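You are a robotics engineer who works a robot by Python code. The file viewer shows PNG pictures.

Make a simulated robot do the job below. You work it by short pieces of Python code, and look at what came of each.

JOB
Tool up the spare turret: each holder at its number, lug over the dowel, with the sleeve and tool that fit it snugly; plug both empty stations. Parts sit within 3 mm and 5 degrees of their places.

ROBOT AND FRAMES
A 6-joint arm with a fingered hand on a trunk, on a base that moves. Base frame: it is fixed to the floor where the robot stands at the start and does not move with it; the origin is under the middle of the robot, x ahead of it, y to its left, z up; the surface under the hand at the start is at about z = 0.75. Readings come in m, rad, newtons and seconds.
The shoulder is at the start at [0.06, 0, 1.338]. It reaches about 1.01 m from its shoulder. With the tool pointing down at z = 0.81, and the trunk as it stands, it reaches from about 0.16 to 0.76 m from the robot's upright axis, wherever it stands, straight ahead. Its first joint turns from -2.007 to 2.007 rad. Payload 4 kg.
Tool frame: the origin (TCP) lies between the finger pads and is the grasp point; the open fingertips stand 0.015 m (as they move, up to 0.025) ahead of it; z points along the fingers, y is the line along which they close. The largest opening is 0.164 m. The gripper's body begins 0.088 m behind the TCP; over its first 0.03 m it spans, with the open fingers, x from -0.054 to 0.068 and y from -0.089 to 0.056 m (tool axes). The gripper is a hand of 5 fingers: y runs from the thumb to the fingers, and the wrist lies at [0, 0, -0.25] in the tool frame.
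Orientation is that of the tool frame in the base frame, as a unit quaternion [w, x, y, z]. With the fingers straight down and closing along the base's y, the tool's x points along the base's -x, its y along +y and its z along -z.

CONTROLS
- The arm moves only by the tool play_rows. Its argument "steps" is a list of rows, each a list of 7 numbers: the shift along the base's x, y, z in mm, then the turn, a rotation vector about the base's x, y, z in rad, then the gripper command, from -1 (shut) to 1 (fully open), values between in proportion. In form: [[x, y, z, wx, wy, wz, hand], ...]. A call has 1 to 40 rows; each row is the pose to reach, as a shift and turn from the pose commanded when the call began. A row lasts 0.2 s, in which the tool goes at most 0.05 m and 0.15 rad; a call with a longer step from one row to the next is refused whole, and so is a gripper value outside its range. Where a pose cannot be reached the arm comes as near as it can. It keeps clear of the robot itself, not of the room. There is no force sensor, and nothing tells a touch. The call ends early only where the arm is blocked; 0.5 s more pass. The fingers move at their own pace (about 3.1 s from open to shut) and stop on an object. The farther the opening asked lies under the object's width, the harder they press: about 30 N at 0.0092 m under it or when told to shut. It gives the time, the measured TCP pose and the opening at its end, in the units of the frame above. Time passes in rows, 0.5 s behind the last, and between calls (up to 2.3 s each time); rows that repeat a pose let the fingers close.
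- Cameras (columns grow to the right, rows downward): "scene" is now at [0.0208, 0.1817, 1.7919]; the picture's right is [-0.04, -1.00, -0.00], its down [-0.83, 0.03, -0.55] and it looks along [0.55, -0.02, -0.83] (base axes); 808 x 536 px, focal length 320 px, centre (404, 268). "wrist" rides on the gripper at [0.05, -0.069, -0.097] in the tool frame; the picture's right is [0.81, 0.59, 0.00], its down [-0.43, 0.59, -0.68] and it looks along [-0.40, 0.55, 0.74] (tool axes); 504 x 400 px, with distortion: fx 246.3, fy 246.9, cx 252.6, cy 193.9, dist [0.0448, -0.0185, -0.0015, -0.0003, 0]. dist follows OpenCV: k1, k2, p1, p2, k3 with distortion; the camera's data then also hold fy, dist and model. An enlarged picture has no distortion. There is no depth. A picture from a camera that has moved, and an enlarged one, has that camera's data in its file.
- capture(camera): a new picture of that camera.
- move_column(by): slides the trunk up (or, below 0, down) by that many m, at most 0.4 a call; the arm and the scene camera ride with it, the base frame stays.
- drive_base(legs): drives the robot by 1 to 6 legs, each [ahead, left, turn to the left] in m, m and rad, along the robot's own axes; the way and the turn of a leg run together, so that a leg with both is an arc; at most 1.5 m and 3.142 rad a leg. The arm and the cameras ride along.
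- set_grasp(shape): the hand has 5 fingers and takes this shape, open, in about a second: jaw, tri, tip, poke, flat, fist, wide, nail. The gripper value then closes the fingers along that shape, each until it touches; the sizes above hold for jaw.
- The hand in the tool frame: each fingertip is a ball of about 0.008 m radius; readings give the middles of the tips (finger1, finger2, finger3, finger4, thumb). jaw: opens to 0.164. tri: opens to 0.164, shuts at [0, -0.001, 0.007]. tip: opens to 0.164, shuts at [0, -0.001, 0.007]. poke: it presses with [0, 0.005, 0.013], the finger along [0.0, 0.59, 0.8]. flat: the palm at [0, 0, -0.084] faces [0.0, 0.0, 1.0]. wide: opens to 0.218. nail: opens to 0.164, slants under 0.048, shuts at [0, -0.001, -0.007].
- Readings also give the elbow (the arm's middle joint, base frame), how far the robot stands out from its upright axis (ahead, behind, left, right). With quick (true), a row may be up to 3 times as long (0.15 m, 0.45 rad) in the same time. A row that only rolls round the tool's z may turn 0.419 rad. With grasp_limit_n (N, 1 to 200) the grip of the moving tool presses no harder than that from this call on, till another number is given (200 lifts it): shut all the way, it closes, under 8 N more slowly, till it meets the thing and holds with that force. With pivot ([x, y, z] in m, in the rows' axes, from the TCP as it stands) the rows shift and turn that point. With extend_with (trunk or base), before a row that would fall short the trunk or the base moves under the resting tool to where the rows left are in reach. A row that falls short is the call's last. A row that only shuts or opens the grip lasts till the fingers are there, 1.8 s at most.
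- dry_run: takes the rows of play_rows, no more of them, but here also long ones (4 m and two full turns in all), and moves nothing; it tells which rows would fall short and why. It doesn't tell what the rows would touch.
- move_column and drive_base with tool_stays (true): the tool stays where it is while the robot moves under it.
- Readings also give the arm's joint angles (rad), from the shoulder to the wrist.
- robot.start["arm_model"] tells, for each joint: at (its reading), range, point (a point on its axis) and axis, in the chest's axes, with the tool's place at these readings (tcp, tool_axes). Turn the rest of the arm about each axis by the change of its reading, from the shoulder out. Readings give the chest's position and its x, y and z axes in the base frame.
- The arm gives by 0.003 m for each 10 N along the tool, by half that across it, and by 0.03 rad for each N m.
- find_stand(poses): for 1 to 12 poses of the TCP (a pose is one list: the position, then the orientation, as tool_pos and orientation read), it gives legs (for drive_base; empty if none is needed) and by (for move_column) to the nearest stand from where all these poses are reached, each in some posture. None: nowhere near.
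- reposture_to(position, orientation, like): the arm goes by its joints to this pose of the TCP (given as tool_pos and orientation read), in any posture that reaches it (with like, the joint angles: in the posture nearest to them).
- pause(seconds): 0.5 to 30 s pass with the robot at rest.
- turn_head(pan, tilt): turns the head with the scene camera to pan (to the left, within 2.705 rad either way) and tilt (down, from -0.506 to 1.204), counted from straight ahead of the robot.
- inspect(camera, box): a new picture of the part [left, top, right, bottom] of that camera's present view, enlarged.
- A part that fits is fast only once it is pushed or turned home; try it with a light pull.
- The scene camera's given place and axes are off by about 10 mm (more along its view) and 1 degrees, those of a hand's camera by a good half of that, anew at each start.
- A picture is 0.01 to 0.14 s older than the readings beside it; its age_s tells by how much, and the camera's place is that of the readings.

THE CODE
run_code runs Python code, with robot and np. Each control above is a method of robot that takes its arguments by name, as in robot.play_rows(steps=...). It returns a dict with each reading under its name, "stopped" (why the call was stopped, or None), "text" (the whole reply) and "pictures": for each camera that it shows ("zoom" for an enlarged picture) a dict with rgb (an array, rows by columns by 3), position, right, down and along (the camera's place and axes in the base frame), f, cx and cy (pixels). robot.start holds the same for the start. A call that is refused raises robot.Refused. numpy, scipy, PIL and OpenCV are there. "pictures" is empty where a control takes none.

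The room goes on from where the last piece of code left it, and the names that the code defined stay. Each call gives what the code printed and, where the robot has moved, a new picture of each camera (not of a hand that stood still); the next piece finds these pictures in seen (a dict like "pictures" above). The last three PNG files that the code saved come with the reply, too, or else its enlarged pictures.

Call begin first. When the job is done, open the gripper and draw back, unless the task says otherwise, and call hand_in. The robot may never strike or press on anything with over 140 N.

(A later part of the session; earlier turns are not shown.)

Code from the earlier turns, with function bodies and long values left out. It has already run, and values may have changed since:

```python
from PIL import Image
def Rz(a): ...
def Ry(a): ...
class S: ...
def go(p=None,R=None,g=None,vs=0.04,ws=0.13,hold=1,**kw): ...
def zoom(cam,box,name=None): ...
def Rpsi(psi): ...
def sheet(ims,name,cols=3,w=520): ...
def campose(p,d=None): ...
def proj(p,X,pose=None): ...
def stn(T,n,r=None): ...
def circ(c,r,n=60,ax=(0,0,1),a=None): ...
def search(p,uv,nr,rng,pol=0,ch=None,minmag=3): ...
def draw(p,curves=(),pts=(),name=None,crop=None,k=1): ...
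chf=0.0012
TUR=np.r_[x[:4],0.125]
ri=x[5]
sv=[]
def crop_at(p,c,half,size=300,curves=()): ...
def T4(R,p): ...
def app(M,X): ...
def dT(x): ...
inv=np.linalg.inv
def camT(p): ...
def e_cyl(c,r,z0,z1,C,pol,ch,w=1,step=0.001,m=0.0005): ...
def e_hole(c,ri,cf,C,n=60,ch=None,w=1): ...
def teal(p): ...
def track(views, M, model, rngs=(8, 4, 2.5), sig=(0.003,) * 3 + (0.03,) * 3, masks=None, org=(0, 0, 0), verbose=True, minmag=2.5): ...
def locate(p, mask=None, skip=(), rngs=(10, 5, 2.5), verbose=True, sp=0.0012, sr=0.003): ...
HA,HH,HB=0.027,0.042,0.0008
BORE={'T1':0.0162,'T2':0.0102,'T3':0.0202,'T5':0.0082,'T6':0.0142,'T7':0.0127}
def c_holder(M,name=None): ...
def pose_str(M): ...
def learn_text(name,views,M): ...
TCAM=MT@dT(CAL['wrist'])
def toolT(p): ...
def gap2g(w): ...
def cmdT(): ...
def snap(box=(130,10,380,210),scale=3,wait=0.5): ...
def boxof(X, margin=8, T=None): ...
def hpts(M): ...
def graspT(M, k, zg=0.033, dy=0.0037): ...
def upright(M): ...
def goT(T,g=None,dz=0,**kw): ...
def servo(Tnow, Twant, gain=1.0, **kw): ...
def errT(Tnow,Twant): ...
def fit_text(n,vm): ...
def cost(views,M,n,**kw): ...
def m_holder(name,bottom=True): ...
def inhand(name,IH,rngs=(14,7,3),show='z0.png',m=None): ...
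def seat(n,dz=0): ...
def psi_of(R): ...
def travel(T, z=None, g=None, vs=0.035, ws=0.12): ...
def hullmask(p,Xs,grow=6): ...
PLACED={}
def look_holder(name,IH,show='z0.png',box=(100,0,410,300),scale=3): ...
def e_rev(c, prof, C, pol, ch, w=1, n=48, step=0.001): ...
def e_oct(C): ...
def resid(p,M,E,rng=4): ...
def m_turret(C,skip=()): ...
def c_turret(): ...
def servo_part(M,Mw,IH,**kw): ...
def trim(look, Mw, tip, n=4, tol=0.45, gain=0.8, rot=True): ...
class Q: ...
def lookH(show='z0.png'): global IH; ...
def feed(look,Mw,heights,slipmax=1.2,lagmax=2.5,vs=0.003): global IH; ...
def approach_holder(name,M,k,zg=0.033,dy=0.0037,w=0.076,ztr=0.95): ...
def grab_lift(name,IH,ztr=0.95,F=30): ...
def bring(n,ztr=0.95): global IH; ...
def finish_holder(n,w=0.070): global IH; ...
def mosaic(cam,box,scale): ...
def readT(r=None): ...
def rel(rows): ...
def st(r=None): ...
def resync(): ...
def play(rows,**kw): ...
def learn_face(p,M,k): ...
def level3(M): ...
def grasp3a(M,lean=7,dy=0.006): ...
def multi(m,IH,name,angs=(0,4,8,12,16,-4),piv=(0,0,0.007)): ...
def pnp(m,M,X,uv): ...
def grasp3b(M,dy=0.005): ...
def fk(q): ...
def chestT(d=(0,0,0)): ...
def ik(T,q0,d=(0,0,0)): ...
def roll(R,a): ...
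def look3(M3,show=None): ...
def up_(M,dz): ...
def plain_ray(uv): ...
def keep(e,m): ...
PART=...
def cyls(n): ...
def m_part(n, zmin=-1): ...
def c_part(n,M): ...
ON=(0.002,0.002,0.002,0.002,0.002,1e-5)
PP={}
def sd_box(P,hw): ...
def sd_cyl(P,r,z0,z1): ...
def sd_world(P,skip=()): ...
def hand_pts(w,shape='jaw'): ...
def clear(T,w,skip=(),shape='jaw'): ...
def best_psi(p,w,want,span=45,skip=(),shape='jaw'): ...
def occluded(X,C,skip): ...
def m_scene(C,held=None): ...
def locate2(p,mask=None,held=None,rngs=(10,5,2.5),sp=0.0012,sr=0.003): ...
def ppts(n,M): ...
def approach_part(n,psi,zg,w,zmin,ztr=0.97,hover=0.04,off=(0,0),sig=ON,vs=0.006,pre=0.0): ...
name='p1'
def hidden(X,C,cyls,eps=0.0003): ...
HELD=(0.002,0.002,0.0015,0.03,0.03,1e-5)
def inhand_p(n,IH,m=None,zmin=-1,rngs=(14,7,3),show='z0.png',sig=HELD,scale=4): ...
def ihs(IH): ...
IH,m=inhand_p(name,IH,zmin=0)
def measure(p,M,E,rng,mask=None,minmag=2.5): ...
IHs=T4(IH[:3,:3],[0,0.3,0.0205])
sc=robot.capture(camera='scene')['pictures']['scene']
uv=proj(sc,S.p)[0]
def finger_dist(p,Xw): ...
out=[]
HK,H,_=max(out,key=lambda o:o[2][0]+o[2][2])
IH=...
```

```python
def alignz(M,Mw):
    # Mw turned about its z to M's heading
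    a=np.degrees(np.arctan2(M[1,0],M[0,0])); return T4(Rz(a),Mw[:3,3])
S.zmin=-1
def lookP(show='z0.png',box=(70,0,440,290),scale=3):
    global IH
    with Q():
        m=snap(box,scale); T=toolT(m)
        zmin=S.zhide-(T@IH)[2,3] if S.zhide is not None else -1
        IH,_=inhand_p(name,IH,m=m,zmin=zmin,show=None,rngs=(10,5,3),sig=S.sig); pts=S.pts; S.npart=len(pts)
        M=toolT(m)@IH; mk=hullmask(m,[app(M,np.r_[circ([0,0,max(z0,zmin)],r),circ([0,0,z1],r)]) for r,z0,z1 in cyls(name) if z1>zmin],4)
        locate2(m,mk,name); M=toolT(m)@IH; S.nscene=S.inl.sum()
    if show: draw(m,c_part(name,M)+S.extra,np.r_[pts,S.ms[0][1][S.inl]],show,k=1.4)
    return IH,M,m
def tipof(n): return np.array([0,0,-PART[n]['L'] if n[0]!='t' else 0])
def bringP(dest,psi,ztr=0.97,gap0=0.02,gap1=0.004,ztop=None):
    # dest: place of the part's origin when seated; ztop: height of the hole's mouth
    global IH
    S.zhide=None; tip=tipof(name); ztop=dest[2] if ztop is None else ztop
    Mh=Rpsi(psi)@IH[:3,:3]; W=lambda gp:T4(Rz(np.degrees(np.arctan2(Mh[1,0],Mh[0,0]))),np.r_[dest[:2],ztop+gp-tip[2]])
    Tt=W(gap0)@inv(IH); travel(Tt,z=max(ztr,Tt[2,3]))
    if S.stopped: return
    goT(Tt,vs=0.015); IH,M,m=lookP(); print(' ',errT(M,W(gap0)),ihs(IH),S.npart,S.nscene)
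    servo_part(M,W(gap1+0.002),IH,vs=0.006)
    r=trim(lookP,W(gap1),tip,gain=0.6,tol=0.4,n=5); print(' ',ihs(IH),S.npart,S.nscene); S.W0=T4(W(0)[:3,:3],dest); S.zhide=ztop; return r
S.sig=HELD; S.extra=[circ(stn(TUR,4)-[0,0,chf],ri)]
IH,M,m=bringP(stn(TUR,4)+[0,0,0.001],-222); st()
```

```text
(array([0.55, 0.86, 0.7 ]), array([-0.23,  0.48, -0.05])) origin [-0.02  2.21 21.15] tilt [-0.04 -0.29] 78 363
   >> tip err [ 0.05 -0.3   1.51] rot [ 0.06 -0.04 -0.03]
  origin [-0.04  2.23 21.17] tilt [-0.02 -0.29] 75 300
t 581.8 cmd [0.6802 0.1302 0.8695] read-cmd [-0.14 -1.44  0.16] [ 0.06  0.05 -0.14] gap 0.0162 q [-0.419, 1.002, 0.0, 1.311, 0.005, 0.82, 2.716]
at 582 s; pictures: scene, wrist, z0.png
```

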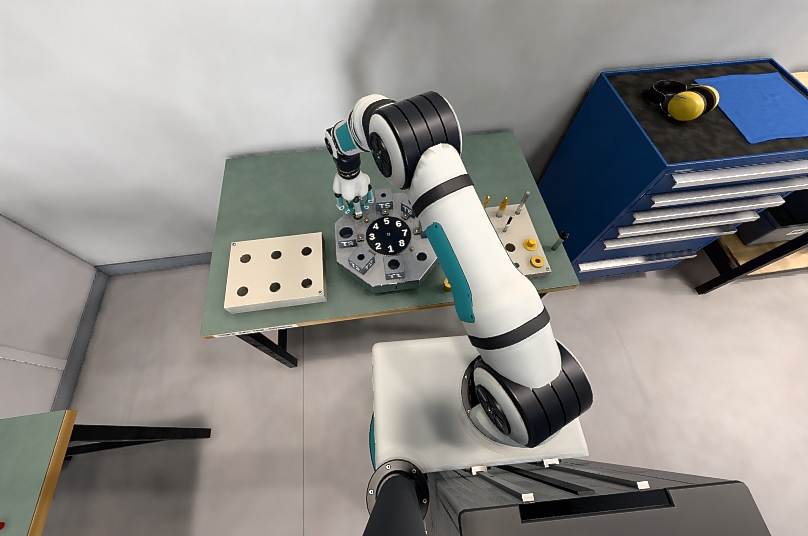

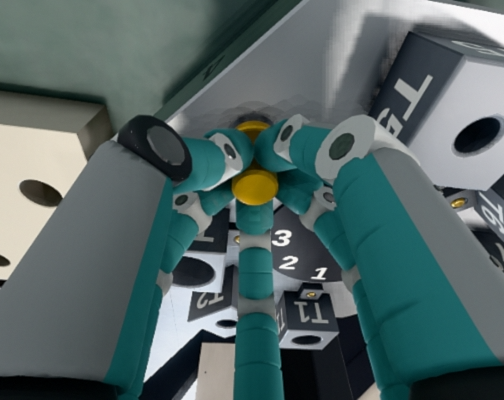

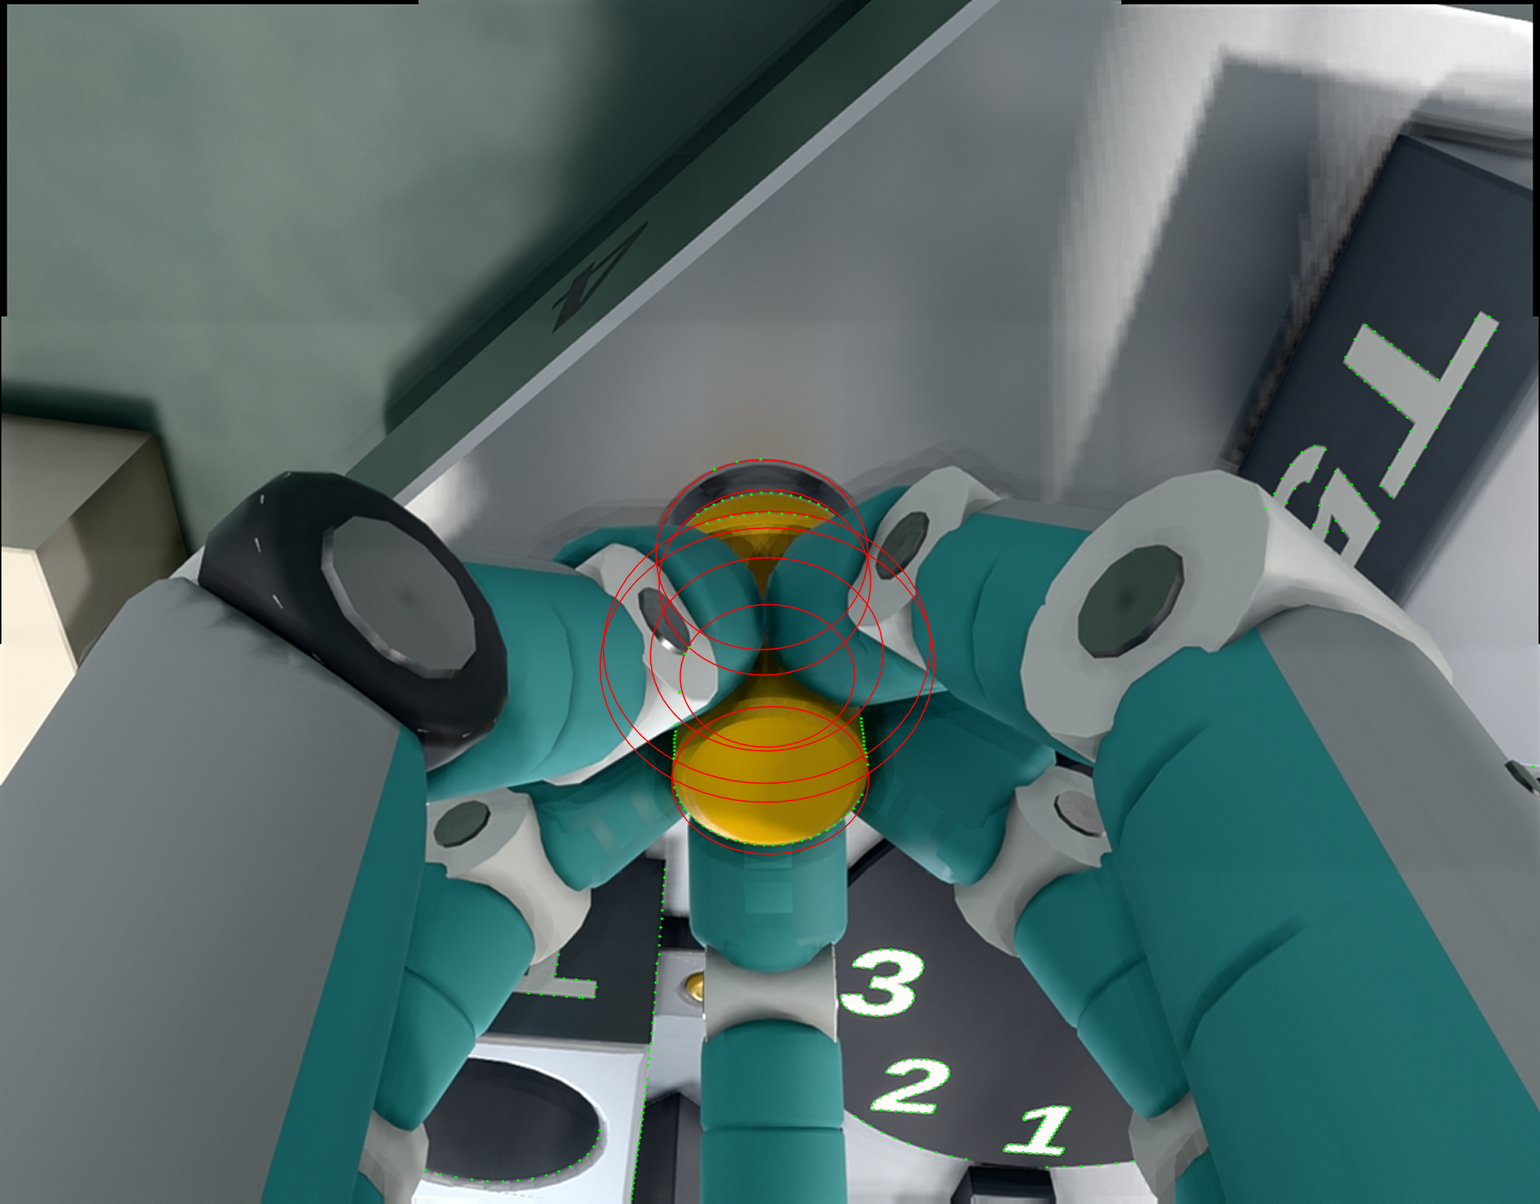

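```python
def feedP(heights,slipmax=1.5,lagmax=2.5,vs=0.002,M=None):
    global IH
    Mw=S.W0; tip=tipof(name)
    if M is None: IH,M,m=lookP(None)
    for h in heights:
        IHo=IH; e=(M[:3,3]-Mw[:3,3])*1000; et=(app(M,tip)-app(Mw,tip))*1000; go(S.p-[et[0]*0.0003,et[1]*0.0003,e[2]/1000-h],vs=vs); IH,M,m=lookP()
        e=(M[:3,3]-Mw[:3,3])*1000; sl=(IH[:3,3]-IHo[:3,3])*1000
        print('   h %.1f'%(h*1000),'at',np.round(e,2),'tilt',np.round(np.degrees(M[:2,2]),2),'slip',np.round(sl,2),'gap',S.last['finger_gap'],S.npart,S.nscene)
        if S.stopped or np.abs(sl).max()>slipmax or e[2]-h*1000>lagmax: print('   halt'); return False,M
    return True,M
def release_check(w,rise=0.075,press=0.004):
    global IH
    if press:
        go(S.p-[0,0,press],vs=0.002,hold=2); IH,M,m=lookP(None); print('   pressed',np.round((M[:3,3]-S.W0[:3,3])*1000,2),ihs(IH))
        go(S.p+[0,0,press],vs=0.003)
    go(g=gap2g(w),hold=2); go(S.p+[0,0,0.02],vs=0.006); go(S.p+[0,0,rise-0.02],vs=0.015)
    return check_part(name,S.W0)
def check_part(n,W,show='z0.png',sig=(0.002,0.002,0.003,0.02,0.02,1e-5)):
    m=snap((70,0,440,290),3); PP[n]=W.copy()
    with Q(): locate2(m); M=track(m,W,m_part(n,S.zhide-W[2,3]),(12,6,3),sig=sig)
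    print('   released',np.round((M[:3,3]-W[:3,3])*1000,2),'tilt',np.round(np.degrees(M[:2,2]),2),S.inl.sum()); PP[n]=T4(np.eye(3),M[:3,3])
    q=crop_at(m,M[:3,3]+[0,0,0.008 if n[0]!='t' else 0.06],0.045 if n[0]!='t' else 0.07,700); sheet([q['rgb'],draw(q,c_part(n,M))],show,2,700); return M
ok,M=feedP([0.015,0.008,0.0],M=M)
if ok: release_check(0.030)
```

```text
h 15.0 at [-0.28 -0.02 15.28] tilt [ 0.01 -0.03] slip [-0.03  0.03  0.05] gap 0.0162 55 281
   h 8.0 at [-0.28 -0.24  8.01] tilt [-0.12 -0.32] slip [ 0.18 -0.33 -0.31] gap 0.0162 52 227
   h 0.0 at [-0.2   0.02 -0.25] tilt [ 0.47 -0.41] slip [-0.47  0.46  0.32] gap 0.0162 52 188
   pressed [-0.56 -0.09 -0.08] origin [-0.48  2.73 20.91] tilt [ 0.56 -0.78]
   released [-0.36 -0.24 -0.36] tilt [0.33 0.07] 127
at 594 s; pictures: scene, wrist, z0.png
```

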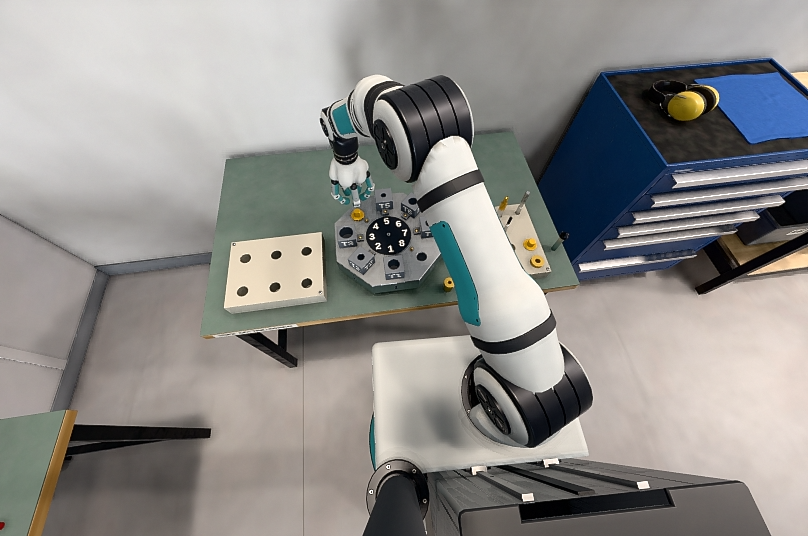

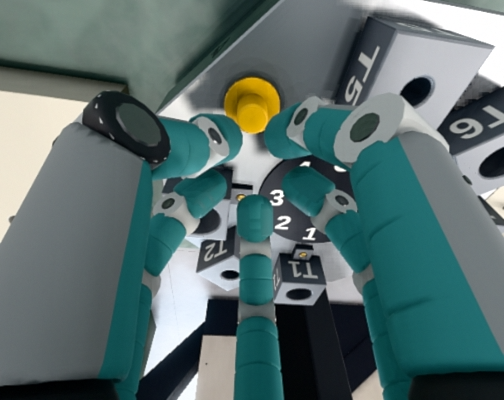

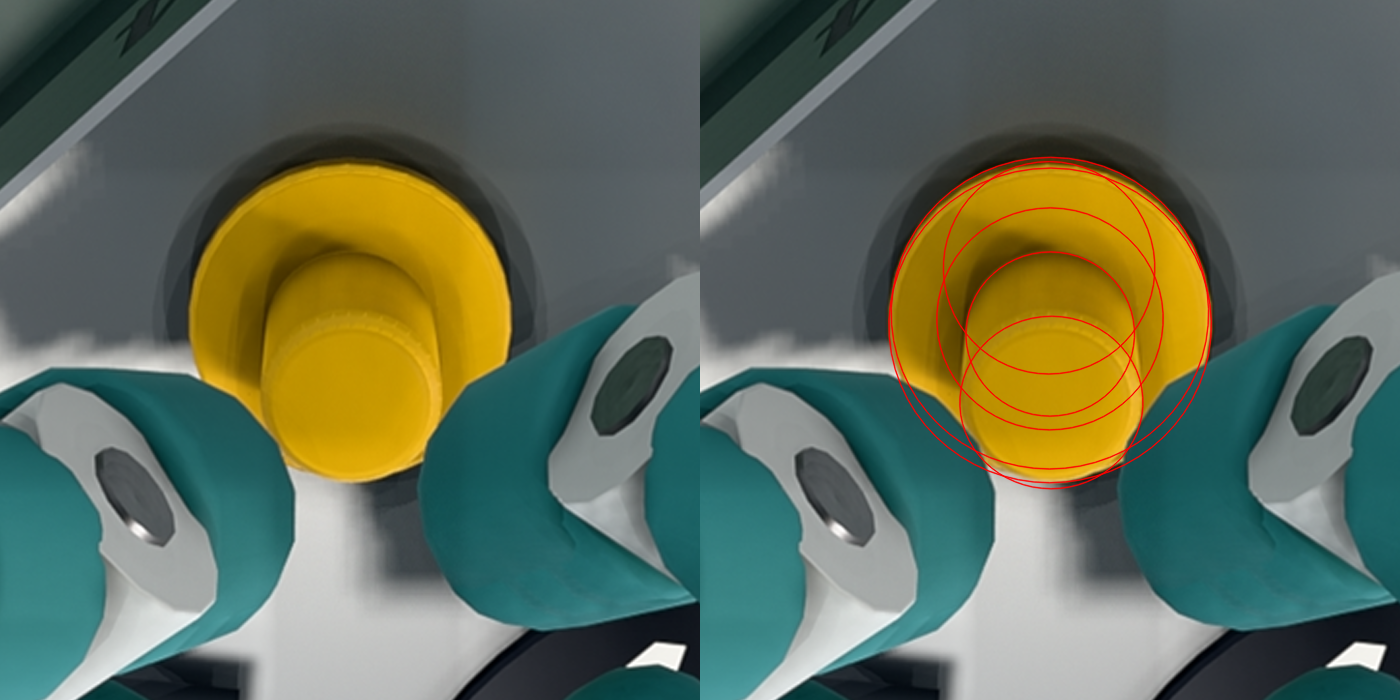

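```python
def grabP(F=20,lift=0.05,zmin=0):
    global IH
    print('  before',ihs(IH)); go(g=-1,hold=2,grasp_limit_n=F); print('  gap',S.last['finger_gap'],np.round(np.array(S.last['fingertips'])*1000,1).tolist())
    go(S.p+[0,0,0.009],vs=0.003); go(S.p+[0,0,lift-0.009],vs=0.008)
    IH,m=inhand_p(name,IH,rngs=(18,9,4,3),show='z1.png'); print('  lifted',ihs(IH),'gap',S.last['finger_gap'])
name='p2'; PP[name][2,3]=0.7915; psi=best_psi(PP[name][:3,3]+[0,0,0.0215],0.038,-50,skip=[name,'rack'])
IH=approach_part(name,psi,0.0145,0.038,0,hover=0.075)
if IH is not None:
    grabP(); S.extra=[circ(stn(TUR,8)-[0,0,chf],ri)]
    if 0.012<S.last['finger_gap']<0.024: IH,M,m=bringP(stn(TUR,8)+[0,0,0.001],30); st()
```

```text
psi -50 clearance 16.3 mm to sE
  fit n 182 inl 142 med 0.28 d [-0.26  1.43 -0.59] [-0.01  0.02  0.  ] sd [0.2  0.05 0.45] [0.11 0.11 0.  ]
   p2 [ 0.5456 -0.4078  0.7909] hand err (array([-0.01, -1.89, 77.09]), array([ 0.23,  0.12, -0.06]))
  fit n 149 inl 145 med 0.18 d [-0.86 -0.83  0.76] [0.   0.02 0.  ] sd [0.13 0.04 0.18] [0.1  0.11 0.  ]
   p2 [ 0.5448 -0.4086  0.7917] hand err (array([ 0.99,  0.21, -1.49]), array([-0.07, -0.08,  0.04]))
  fit n 149 inl 144 med 0.20 d [ 0.99  0.62 -1.15] [-0.01  0.02  0.  ] sd [0.15 0.04 0.19] [0.1  0.11 0.  ]
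   p2 [ 0.5458 -0.408   0.7905] hand err (array([-0.09,  0.16, -0.43]), array([-0.19, -0.03,  0.03]))
  before origin [-0.12  0.   21.07] tilt [-0.22 -0.04]
  gap 0.0182 [[14.8, -5.1, 5.7], [8.2, 11.8, 5.9], [-9.7, 11.9, 6.0], [-14.4, -5.3, 6.5], [-0.4, -16.2, 6.1]]
  fit n 76 inl 70 med 0.10 d [0.02 0.68 0.85] [ 0.58 -0.19  0.  ] sd [0.25 0.07 0.28] [0.34 0.36 0.  ]
  lifted origin [ 0.47  0.58 20.22] tilt [-0.54 -0.56] gap 0.0182
  (array([ 2.67, -0.69,  0.68]), array([-0.3 ,  0.06, -0.25])) origin [ 0.03  0.71 20.6 ] tilt [-0.72 -0.29] 61 296
   >> tip err [-1.58 -0.49  1.2 ] rot [-0.94  0.11  0.21]
   >> tip err [-0.21  0.17  1.7 ] rot [0.64 0.01 0.25]
   >> tip err [-0.48  0.58  0.87] rot [0.07 0.09 0.21]
   >> tip err [ 0.27 -0.4  -0.23] rot [0.21 0.04 0.23]
   >> tip err [ 0.19  0.6  -0.19] rot [0.31 0.08 0.24]
   >> tip err [ 0.22  0.58 -0.18] rot [ 0.18 -0.03  0.24]
  origin [ 0.07  0.71 20.54] tilt [-0.48 -0.38] 55 280
t 627.2 cmd [ 0.5123 -0.0571  0.8671] read-cmd [-0.04 -1.   -0.84] [-0.08  0.4   0.13] gap 0.018 q [-0.18, 0.609, 0.0, 2.136, 0.005, 0.386, -1.927]
at 627 s; pictures: scene, wrist, z1.png, z0.png
```

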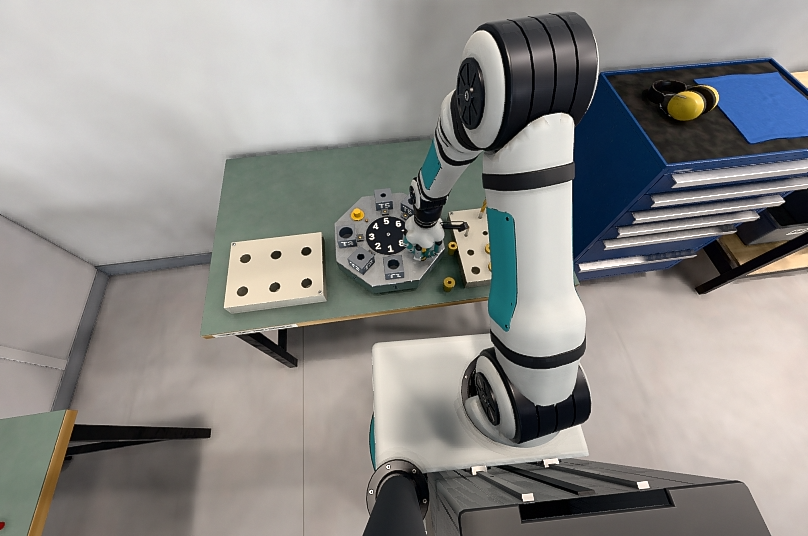

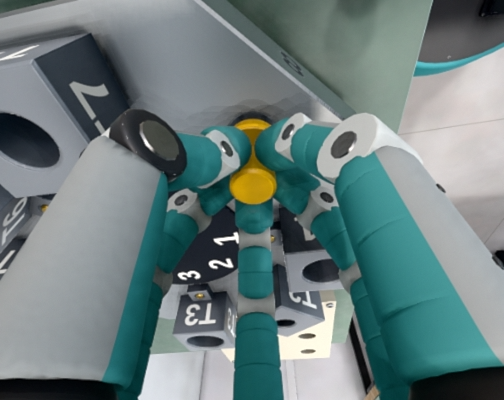

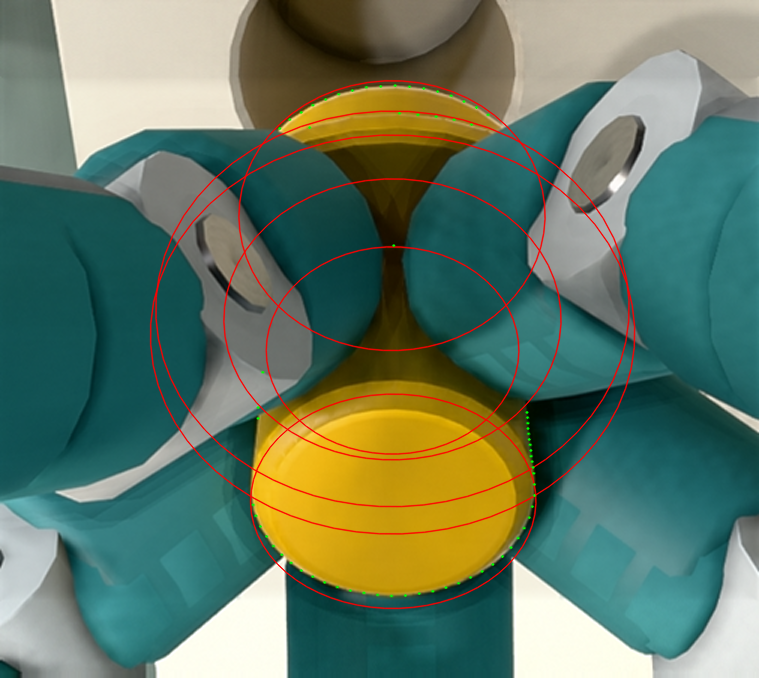

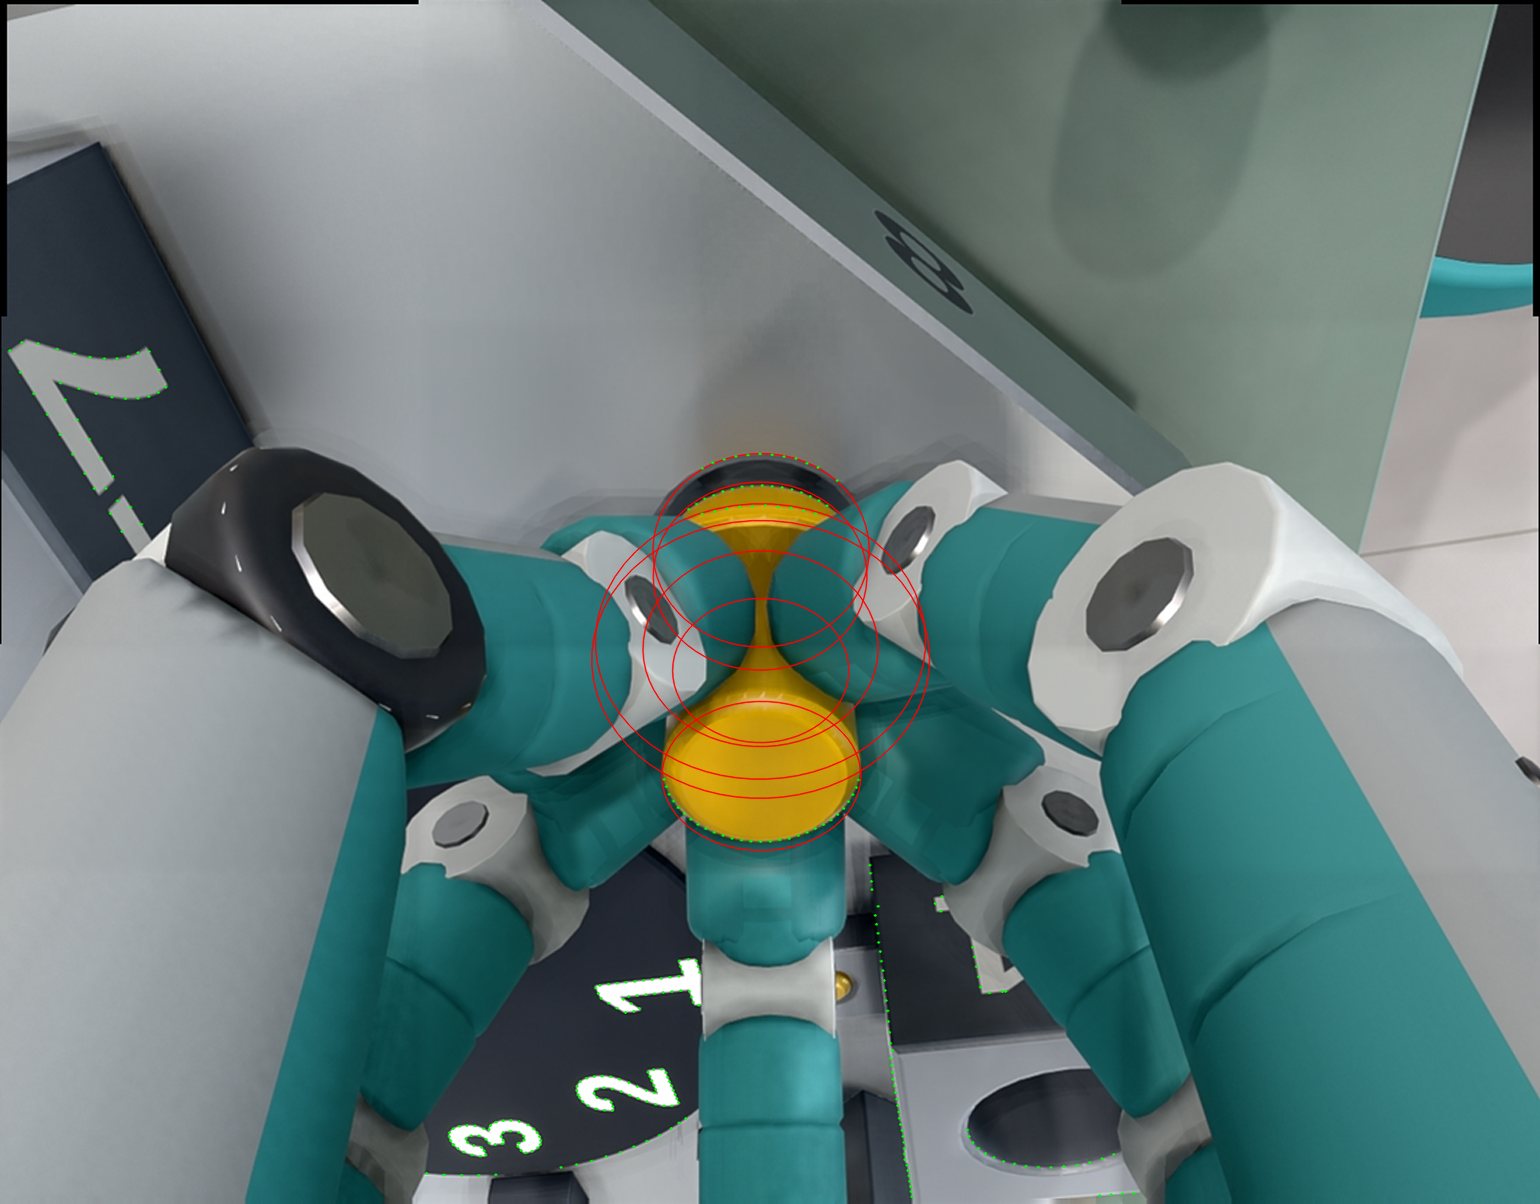

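```python
ok,M=feedP([0.015,0.008,0.0],M=M)
if ok:
    release_check(0.030); Image.open('z0.png').save('z2.png')
    name='sD'; psi=best_psi(PP[name][:3,3]+[0,0,0.0153],0.060,-50,skip=[name,'rack'])
    IH=approach_part(name,psi,0.0083,0.060,0,hover=0.06,pre=0.0015); st(); print(ihs(IH),S.last['fingertips'])
```

```text
h 15.0 at [ 0.04 -0.85 15.97] tilt [ 0.39 -0.15] slip [ 0.15 -0.02 -0.01] gap 0.018 45 243
   h 8.0 at [-0.23  0.1   7.13] tilt [0.03 0.09] slip [-0.05 -0.09 -0.11] gap 0.0181 45 202
   h 0.0 at [-0.05 -0.05  0.09] tilt [0.01 0.28] slip [ 0.05 -0.03 -0.02] gap 0.0181 35 169
   pressed [0.07 0.13 0.31] origin [ 0.18  0.68 20.2 ] tilt [-0.74  0.09]
   released [ 0.09  0.41 -0.27] tilt [-0.05  0.3 ] 149
  psi -14 clearance 12.0 mm to sF
  fit n 149 inl 137 med 0.21 d [-0.5   1.39 -0.96] [-0.02  0.01  0.  ] sd [0.1  0.09 0.27] [0.11 0.11 0.  ]
   sD [ 0.4741 -0.2835  0.7906] hand err (array([ 0.24, -1.19, 61.1 ]), array([0.06, 0.18, 0.29]))
  fit n 195 inl 181 med 0.23 d [0.07 0.08 0.08] [-0.01  0.01  0.  ] sd [0.07 0.07 0.12] [0.11 0.11 0.  ]
   sD [ 0.4742 -0.2834  0.7907] hand err (array([-0.21, -1.69,  1.38]), array([-0.11, -0.28, -0.18]))
  fit n 196 inl 182 med 0.25 d [ 0.14 -1.51  1.25] [ 0.01 -0.01  0.  ] sd [0.07 0.07 0.11] [0.11 0.11 0.  ]
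   sD [ 0.4743 -0.2849  0.7919] hand err (array([ 0.34, -0.09,  1.16]), array([ 0.07, -0.33, -0.2 ]))
t 650.9 cmd [ 0.4745 -0.2824  0.8062] read-cmd [ 0.56 -1.63  0.64] [0.16 0.05 0.04] gap 0.0604 q [0.372, 0.756, 0.0, 2.128, 0.009, 0.255, -1.707]
origin [ 0.44 -0.04 16.46] tilt [-0.29  0.15] [[0.0359, -0.0115, 0.0062], [0.0223, 0.03, 0.0055], [-0.0219, 0.0308, 0.0065], [-0.0361, -0.0106, 0.0059], [0.0005, -0.0381, 0.0072]]
at 651 s; pictures: scene, wrist, z2.png, z0.png
```

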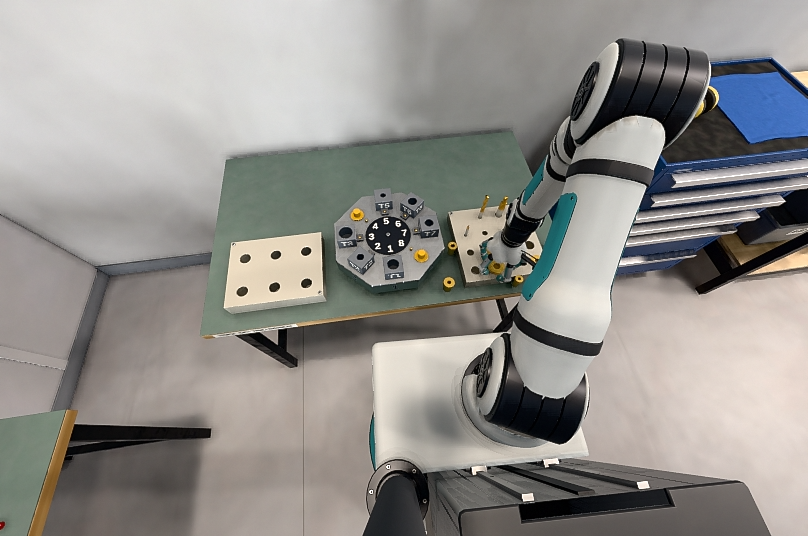

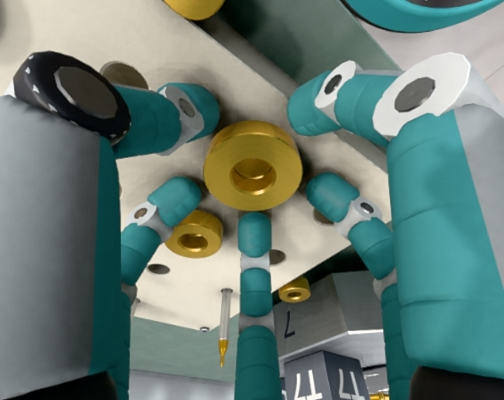

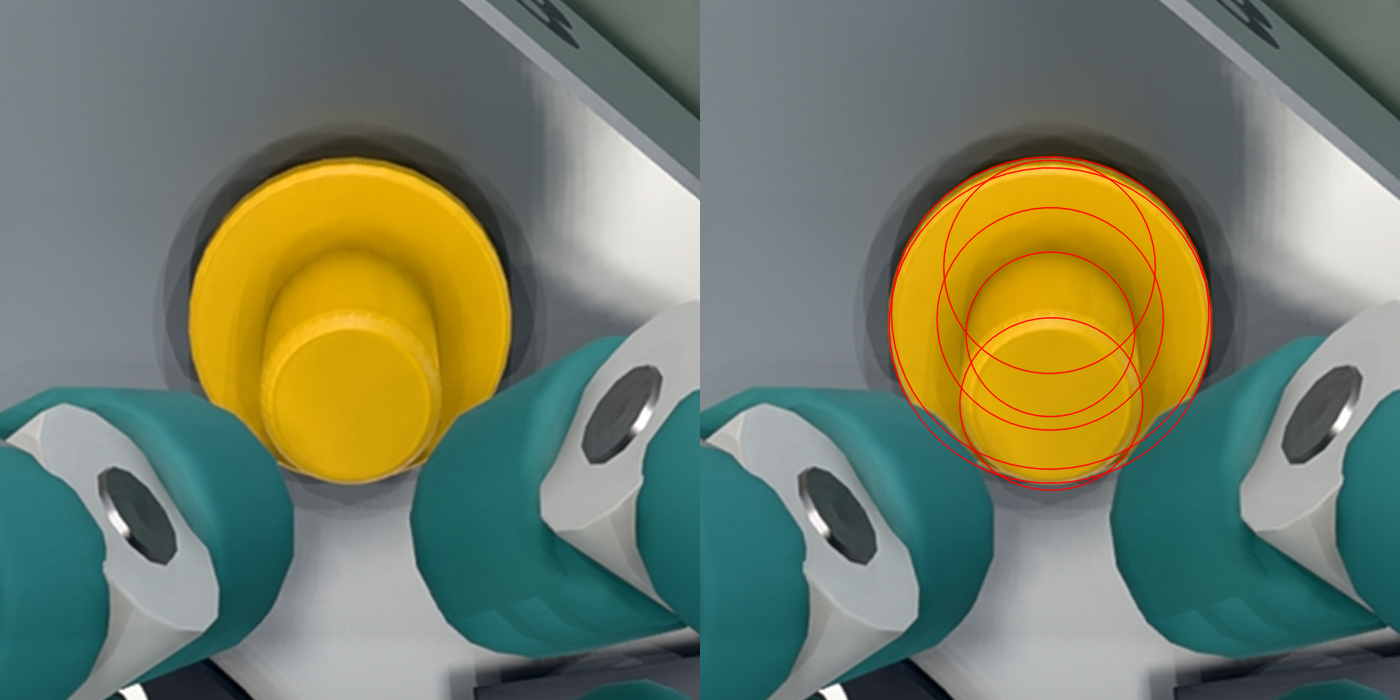

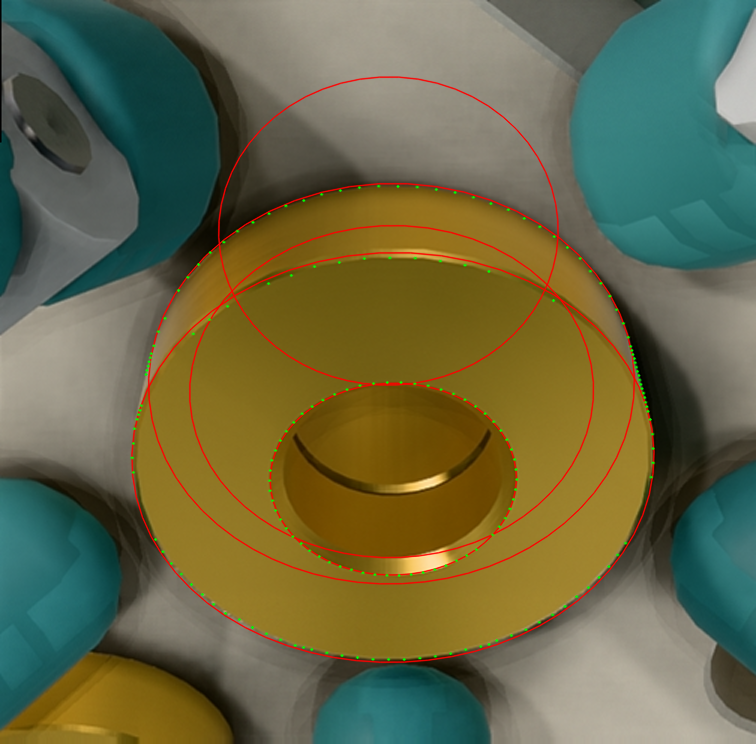

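```python
go(S.p-[0,0,0.002],vs=0.001,hold=2); m=snap(boxof(ppts(name,PP[name]),14),3.5); M=track(m,toolT(m)@IH,m_part(name,0),(10,5,3),sig=ON); IH=inv(toolT(m))@M; print(ihs(IH),S.last['fingertips']); st()
```

```text
fit n 192 inl 179 med 0.24 d [-0.27 -0.16  0.25] [ 0.01 -0.01  0.  ] sd [0.07 0.06 0.11] [0.11 0.11 0.  ]
origin [ 0.66 -0.26 16.21] tilt [-0.28  0.13] [[0.0359, -0.0115, 0.0062], [0.0223, 0.03, 0.0055], [-0.0219, 0.0308, 0.0065], [-0.0361, -0.0106, 0.0059], [-0.0005, -0.0384, 0.0063]]
t 652.4 cmd [ 0.4745 -0.2824  0.8042] read-cmd [-0.04 -1.43  2.74] [0.04 0.06 0.15] gap 0.061 q [0.37, 0.757, 0.0, 2.126, 0.005, 0.255, -1.702]
at 652 s; pictures: scene, wrist, 1505_zoom.png, 1506_zoom.png
```

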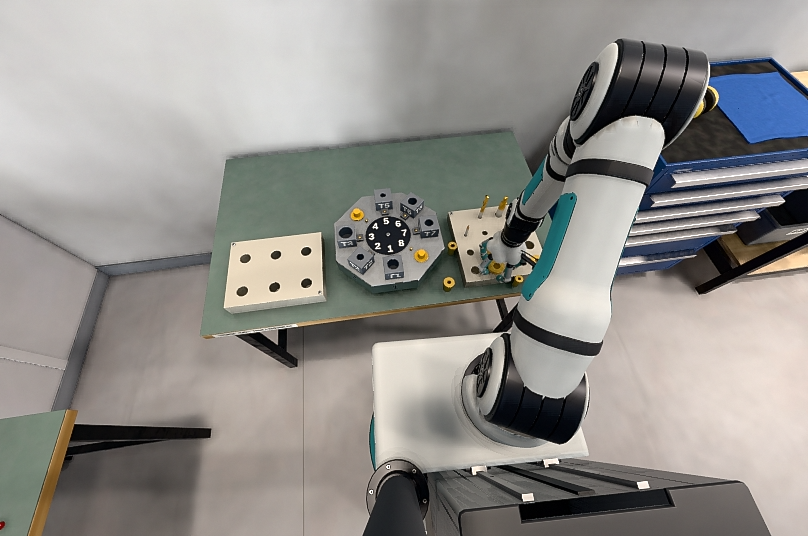

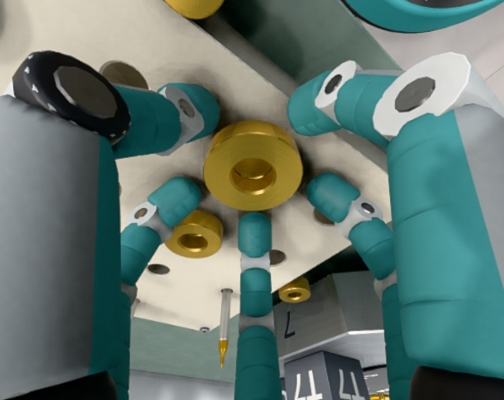

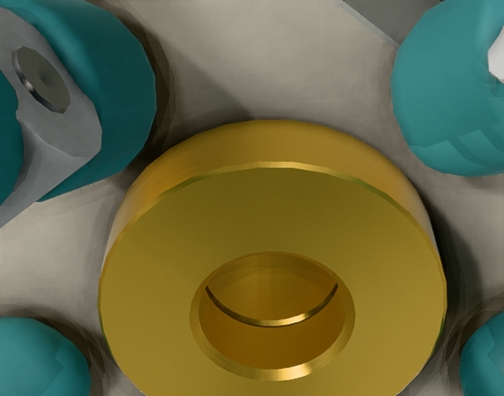

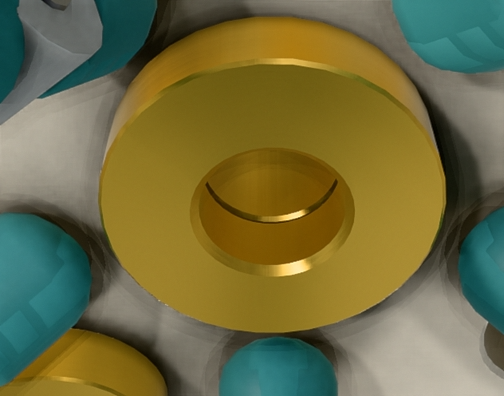

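```python
go(S.p+[0,0,0.0016]); grabP(F=22,lift=0.06)
```

```text
before origin [ 0.66 -0.26 16.21] tilt [-0.28  0.13]
  gap 0.047 [[29.1, -7.7, 5.1], [17.0, 21.4, 5.9], [-14.9, 20.3, 6.1], [-27.2, -8.1, 5.3], [-0.7, -31.2, 5.2]]
  fit n 144 inl 132 med 0.32 d [-1.52 -1.63  0.69] [0.13 0.1  0.  ] sd [0.08 0.08 0.14] [0.19 0.17 0.  ]
  lifted origin [ 1.75 -2.19 15.51] tilt [-0.4   0.03] gap 0.0472
at 658 s; pictures: scene, wrist, z1.png
```

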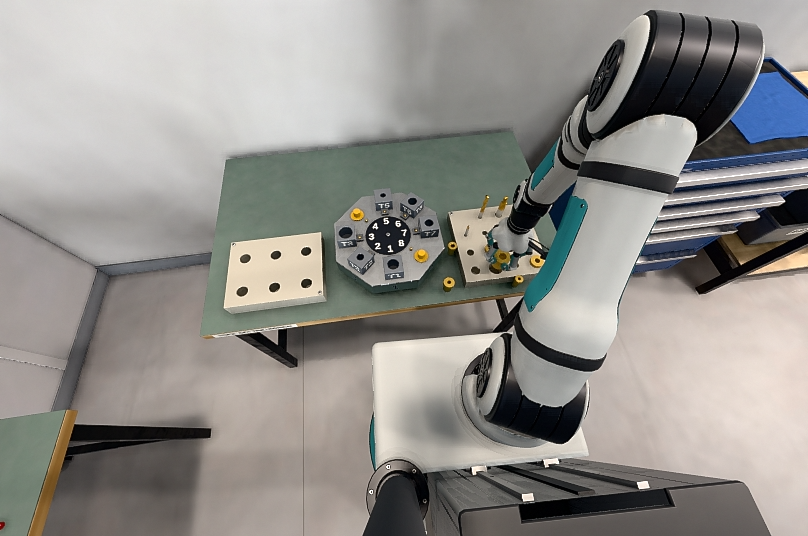

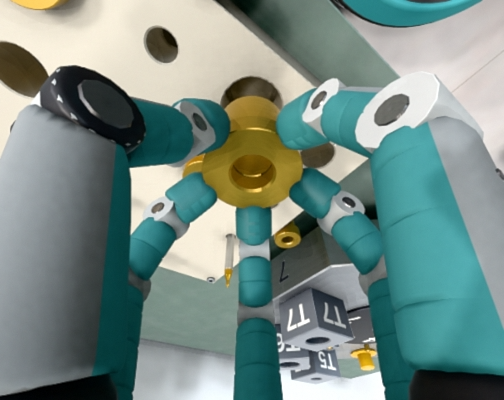

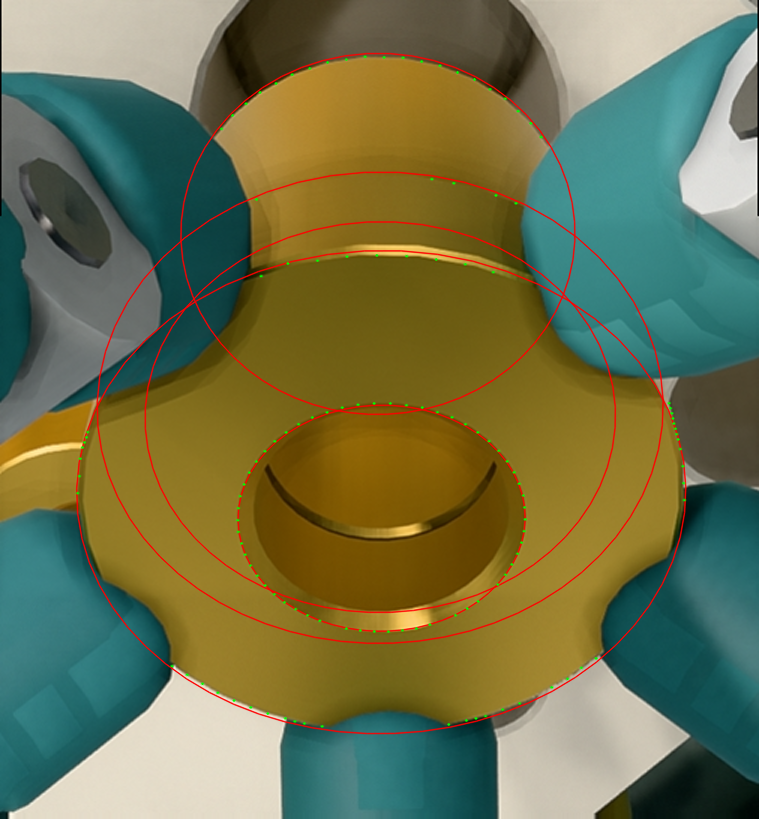

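```python
def bore_of(n): return app(PLACED['T%d'%n],[0,0,HH])
def to_holder(psi,**kw):
    n=PART[name]['to']; S.extra=[circ(bore_of(n)-[0,0,0.0015],BORE['T%d'%n])]
    print('  clearance',clear(T4(Rpsi(psi),bore_of(n)+[0,0,0.016]),2*PART[name]['rf']+0.012,skip=[name,'T%d'%n]))
    return bringP(bore_of(n),psi,**kw)
IH,M,m=to_holder(-141); st()
```

```text
clearance (np.float64(0.020678632863790597), 'T2')
  (array([-1.15,  0.91,  0.18]), array([ 0.28,  0.56, -0.18])) origin [ 1.63 -2.48 15.65] tilt [-0.37  0.65] 140 694
   >> tip err [0.97 0.61 1.04] rot [ 0.07  0.14 -0.16]
   >> tip err [ 0.74 -0.34  0.6 ] rot [ 0.06  0.2  -0.16]
   >> tip err [-0.3  -0.13  0.03] rot [ 0.07  0.26 -0.17]
  origin [ 1.67 -2.48 15.66] tilt [-0.21  0.71] 140 686
t 668.9 cmd [0.5897 0.1572 0.921 ] read-cmd [ 0.4   0.38 -0.65] [-0.06  0.29 -0.39] gap 0.0473 q [-0.531, 0.757, 0.0, 1.625, -0.01, 0.761, 1.428]
at 669 s; pictures: scene, wrist, z0.png
```

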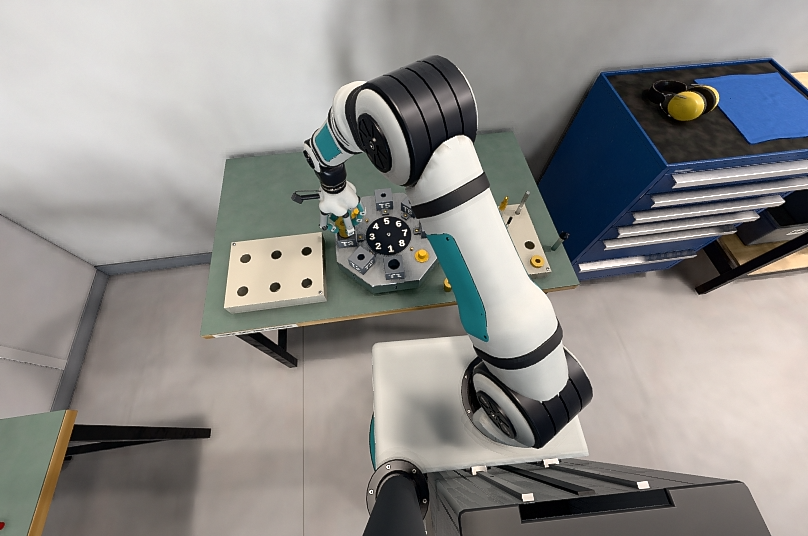

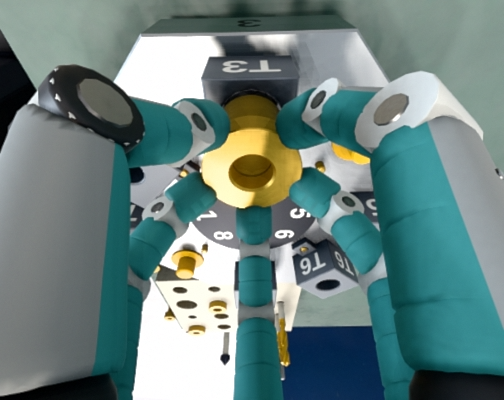

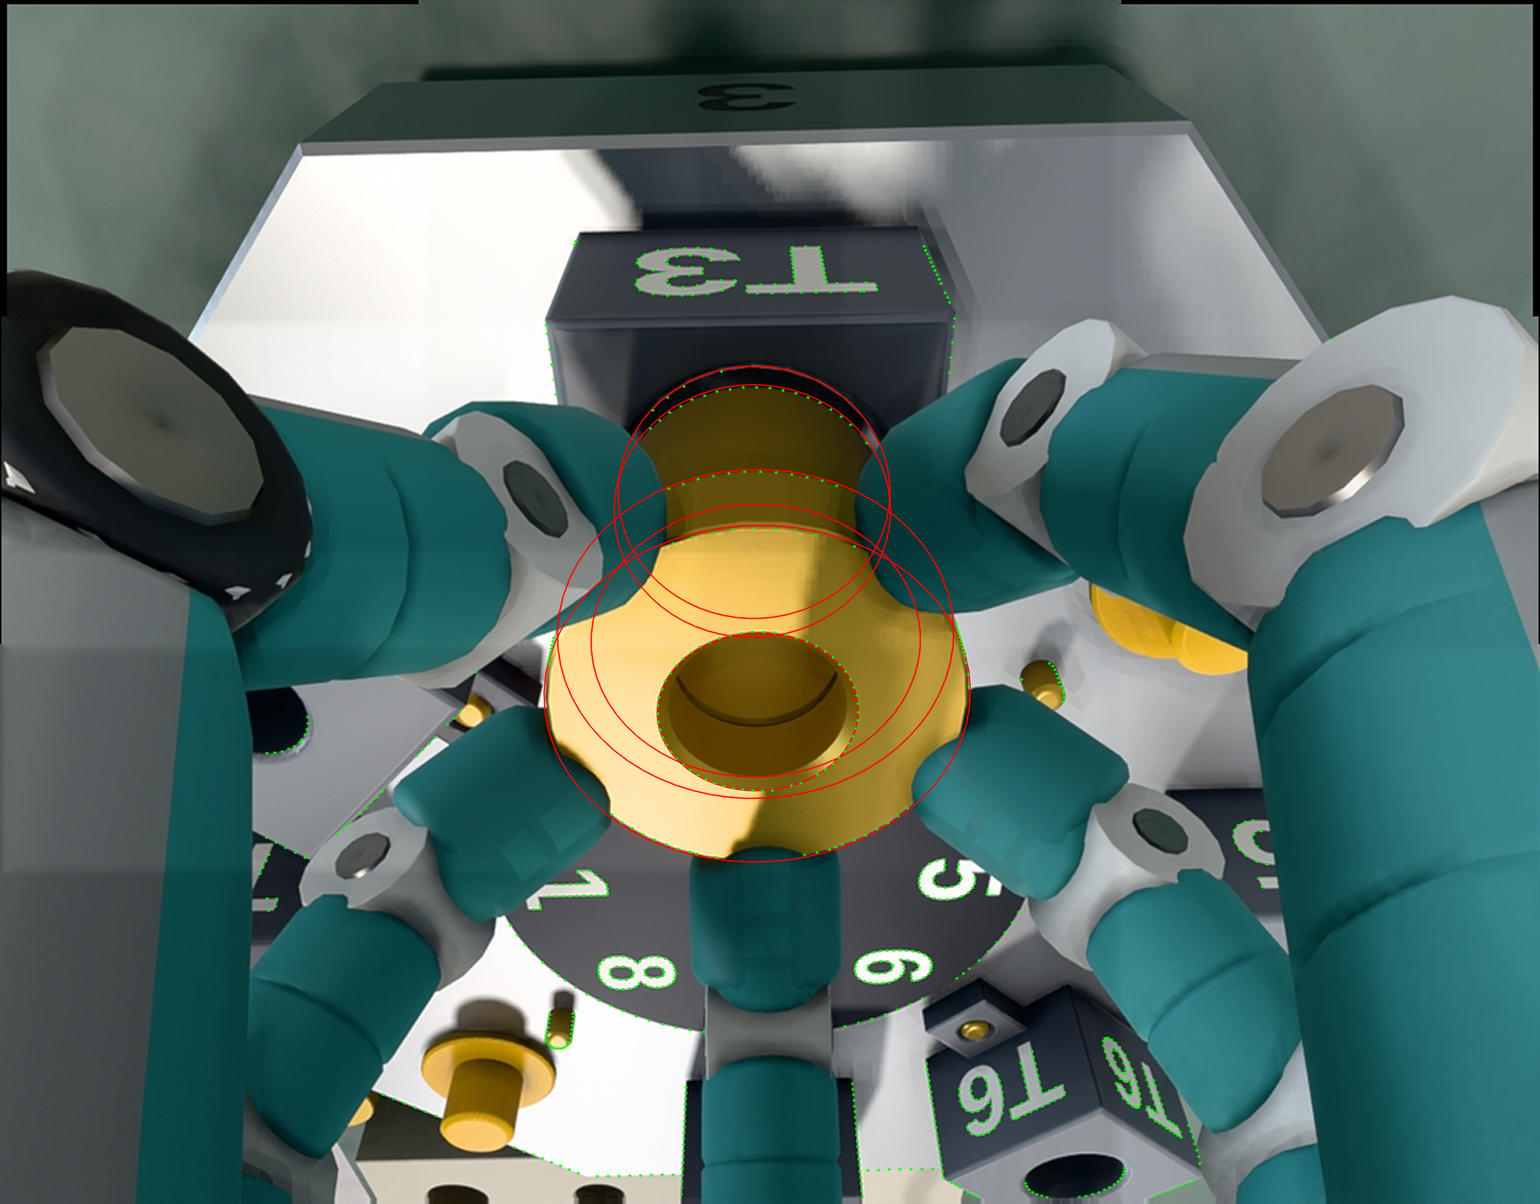

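```python
ok,M=feedP([0.030,0.024,0.012,0.001],M=M)
if ok: release_check(2*PART[name]['rf']+0.010,press=0.004)
```

```text
h 30.0 at [ 0.2  -0.52 30.9 ] tilt [0.22 0.62] slip [-0.13  0.2   0.22] gap 0.0473 120 643
   h 24.0 at [-0.29 -0.51 23.82] tilt [0.22 0.45] slip [-0.    0.01  0.11] gap 0.047 120 612
   h 12.0 at [ 0.28 -0.07 11.92] tilt [0.21 0.22] slip [-0.05 -0.06  0.  ] gap 0.0471 118 612
   h 1.0 at [-0.22 -0.    0.53] tilt [ 0.28 -0.02] slip [ 0.17 -0.04 -0.15] gap 0.0471 116 552
   pressed [-0.27 -0.04 -0.25] origin [ 1.63 -2.39 15.68] tilt [-0.32  0.64]
   released [-0.42 -0.3  -0.89] tilt [0.17 0.33] 156
at 684 s; pictures: scene, wrist, z0.png
```

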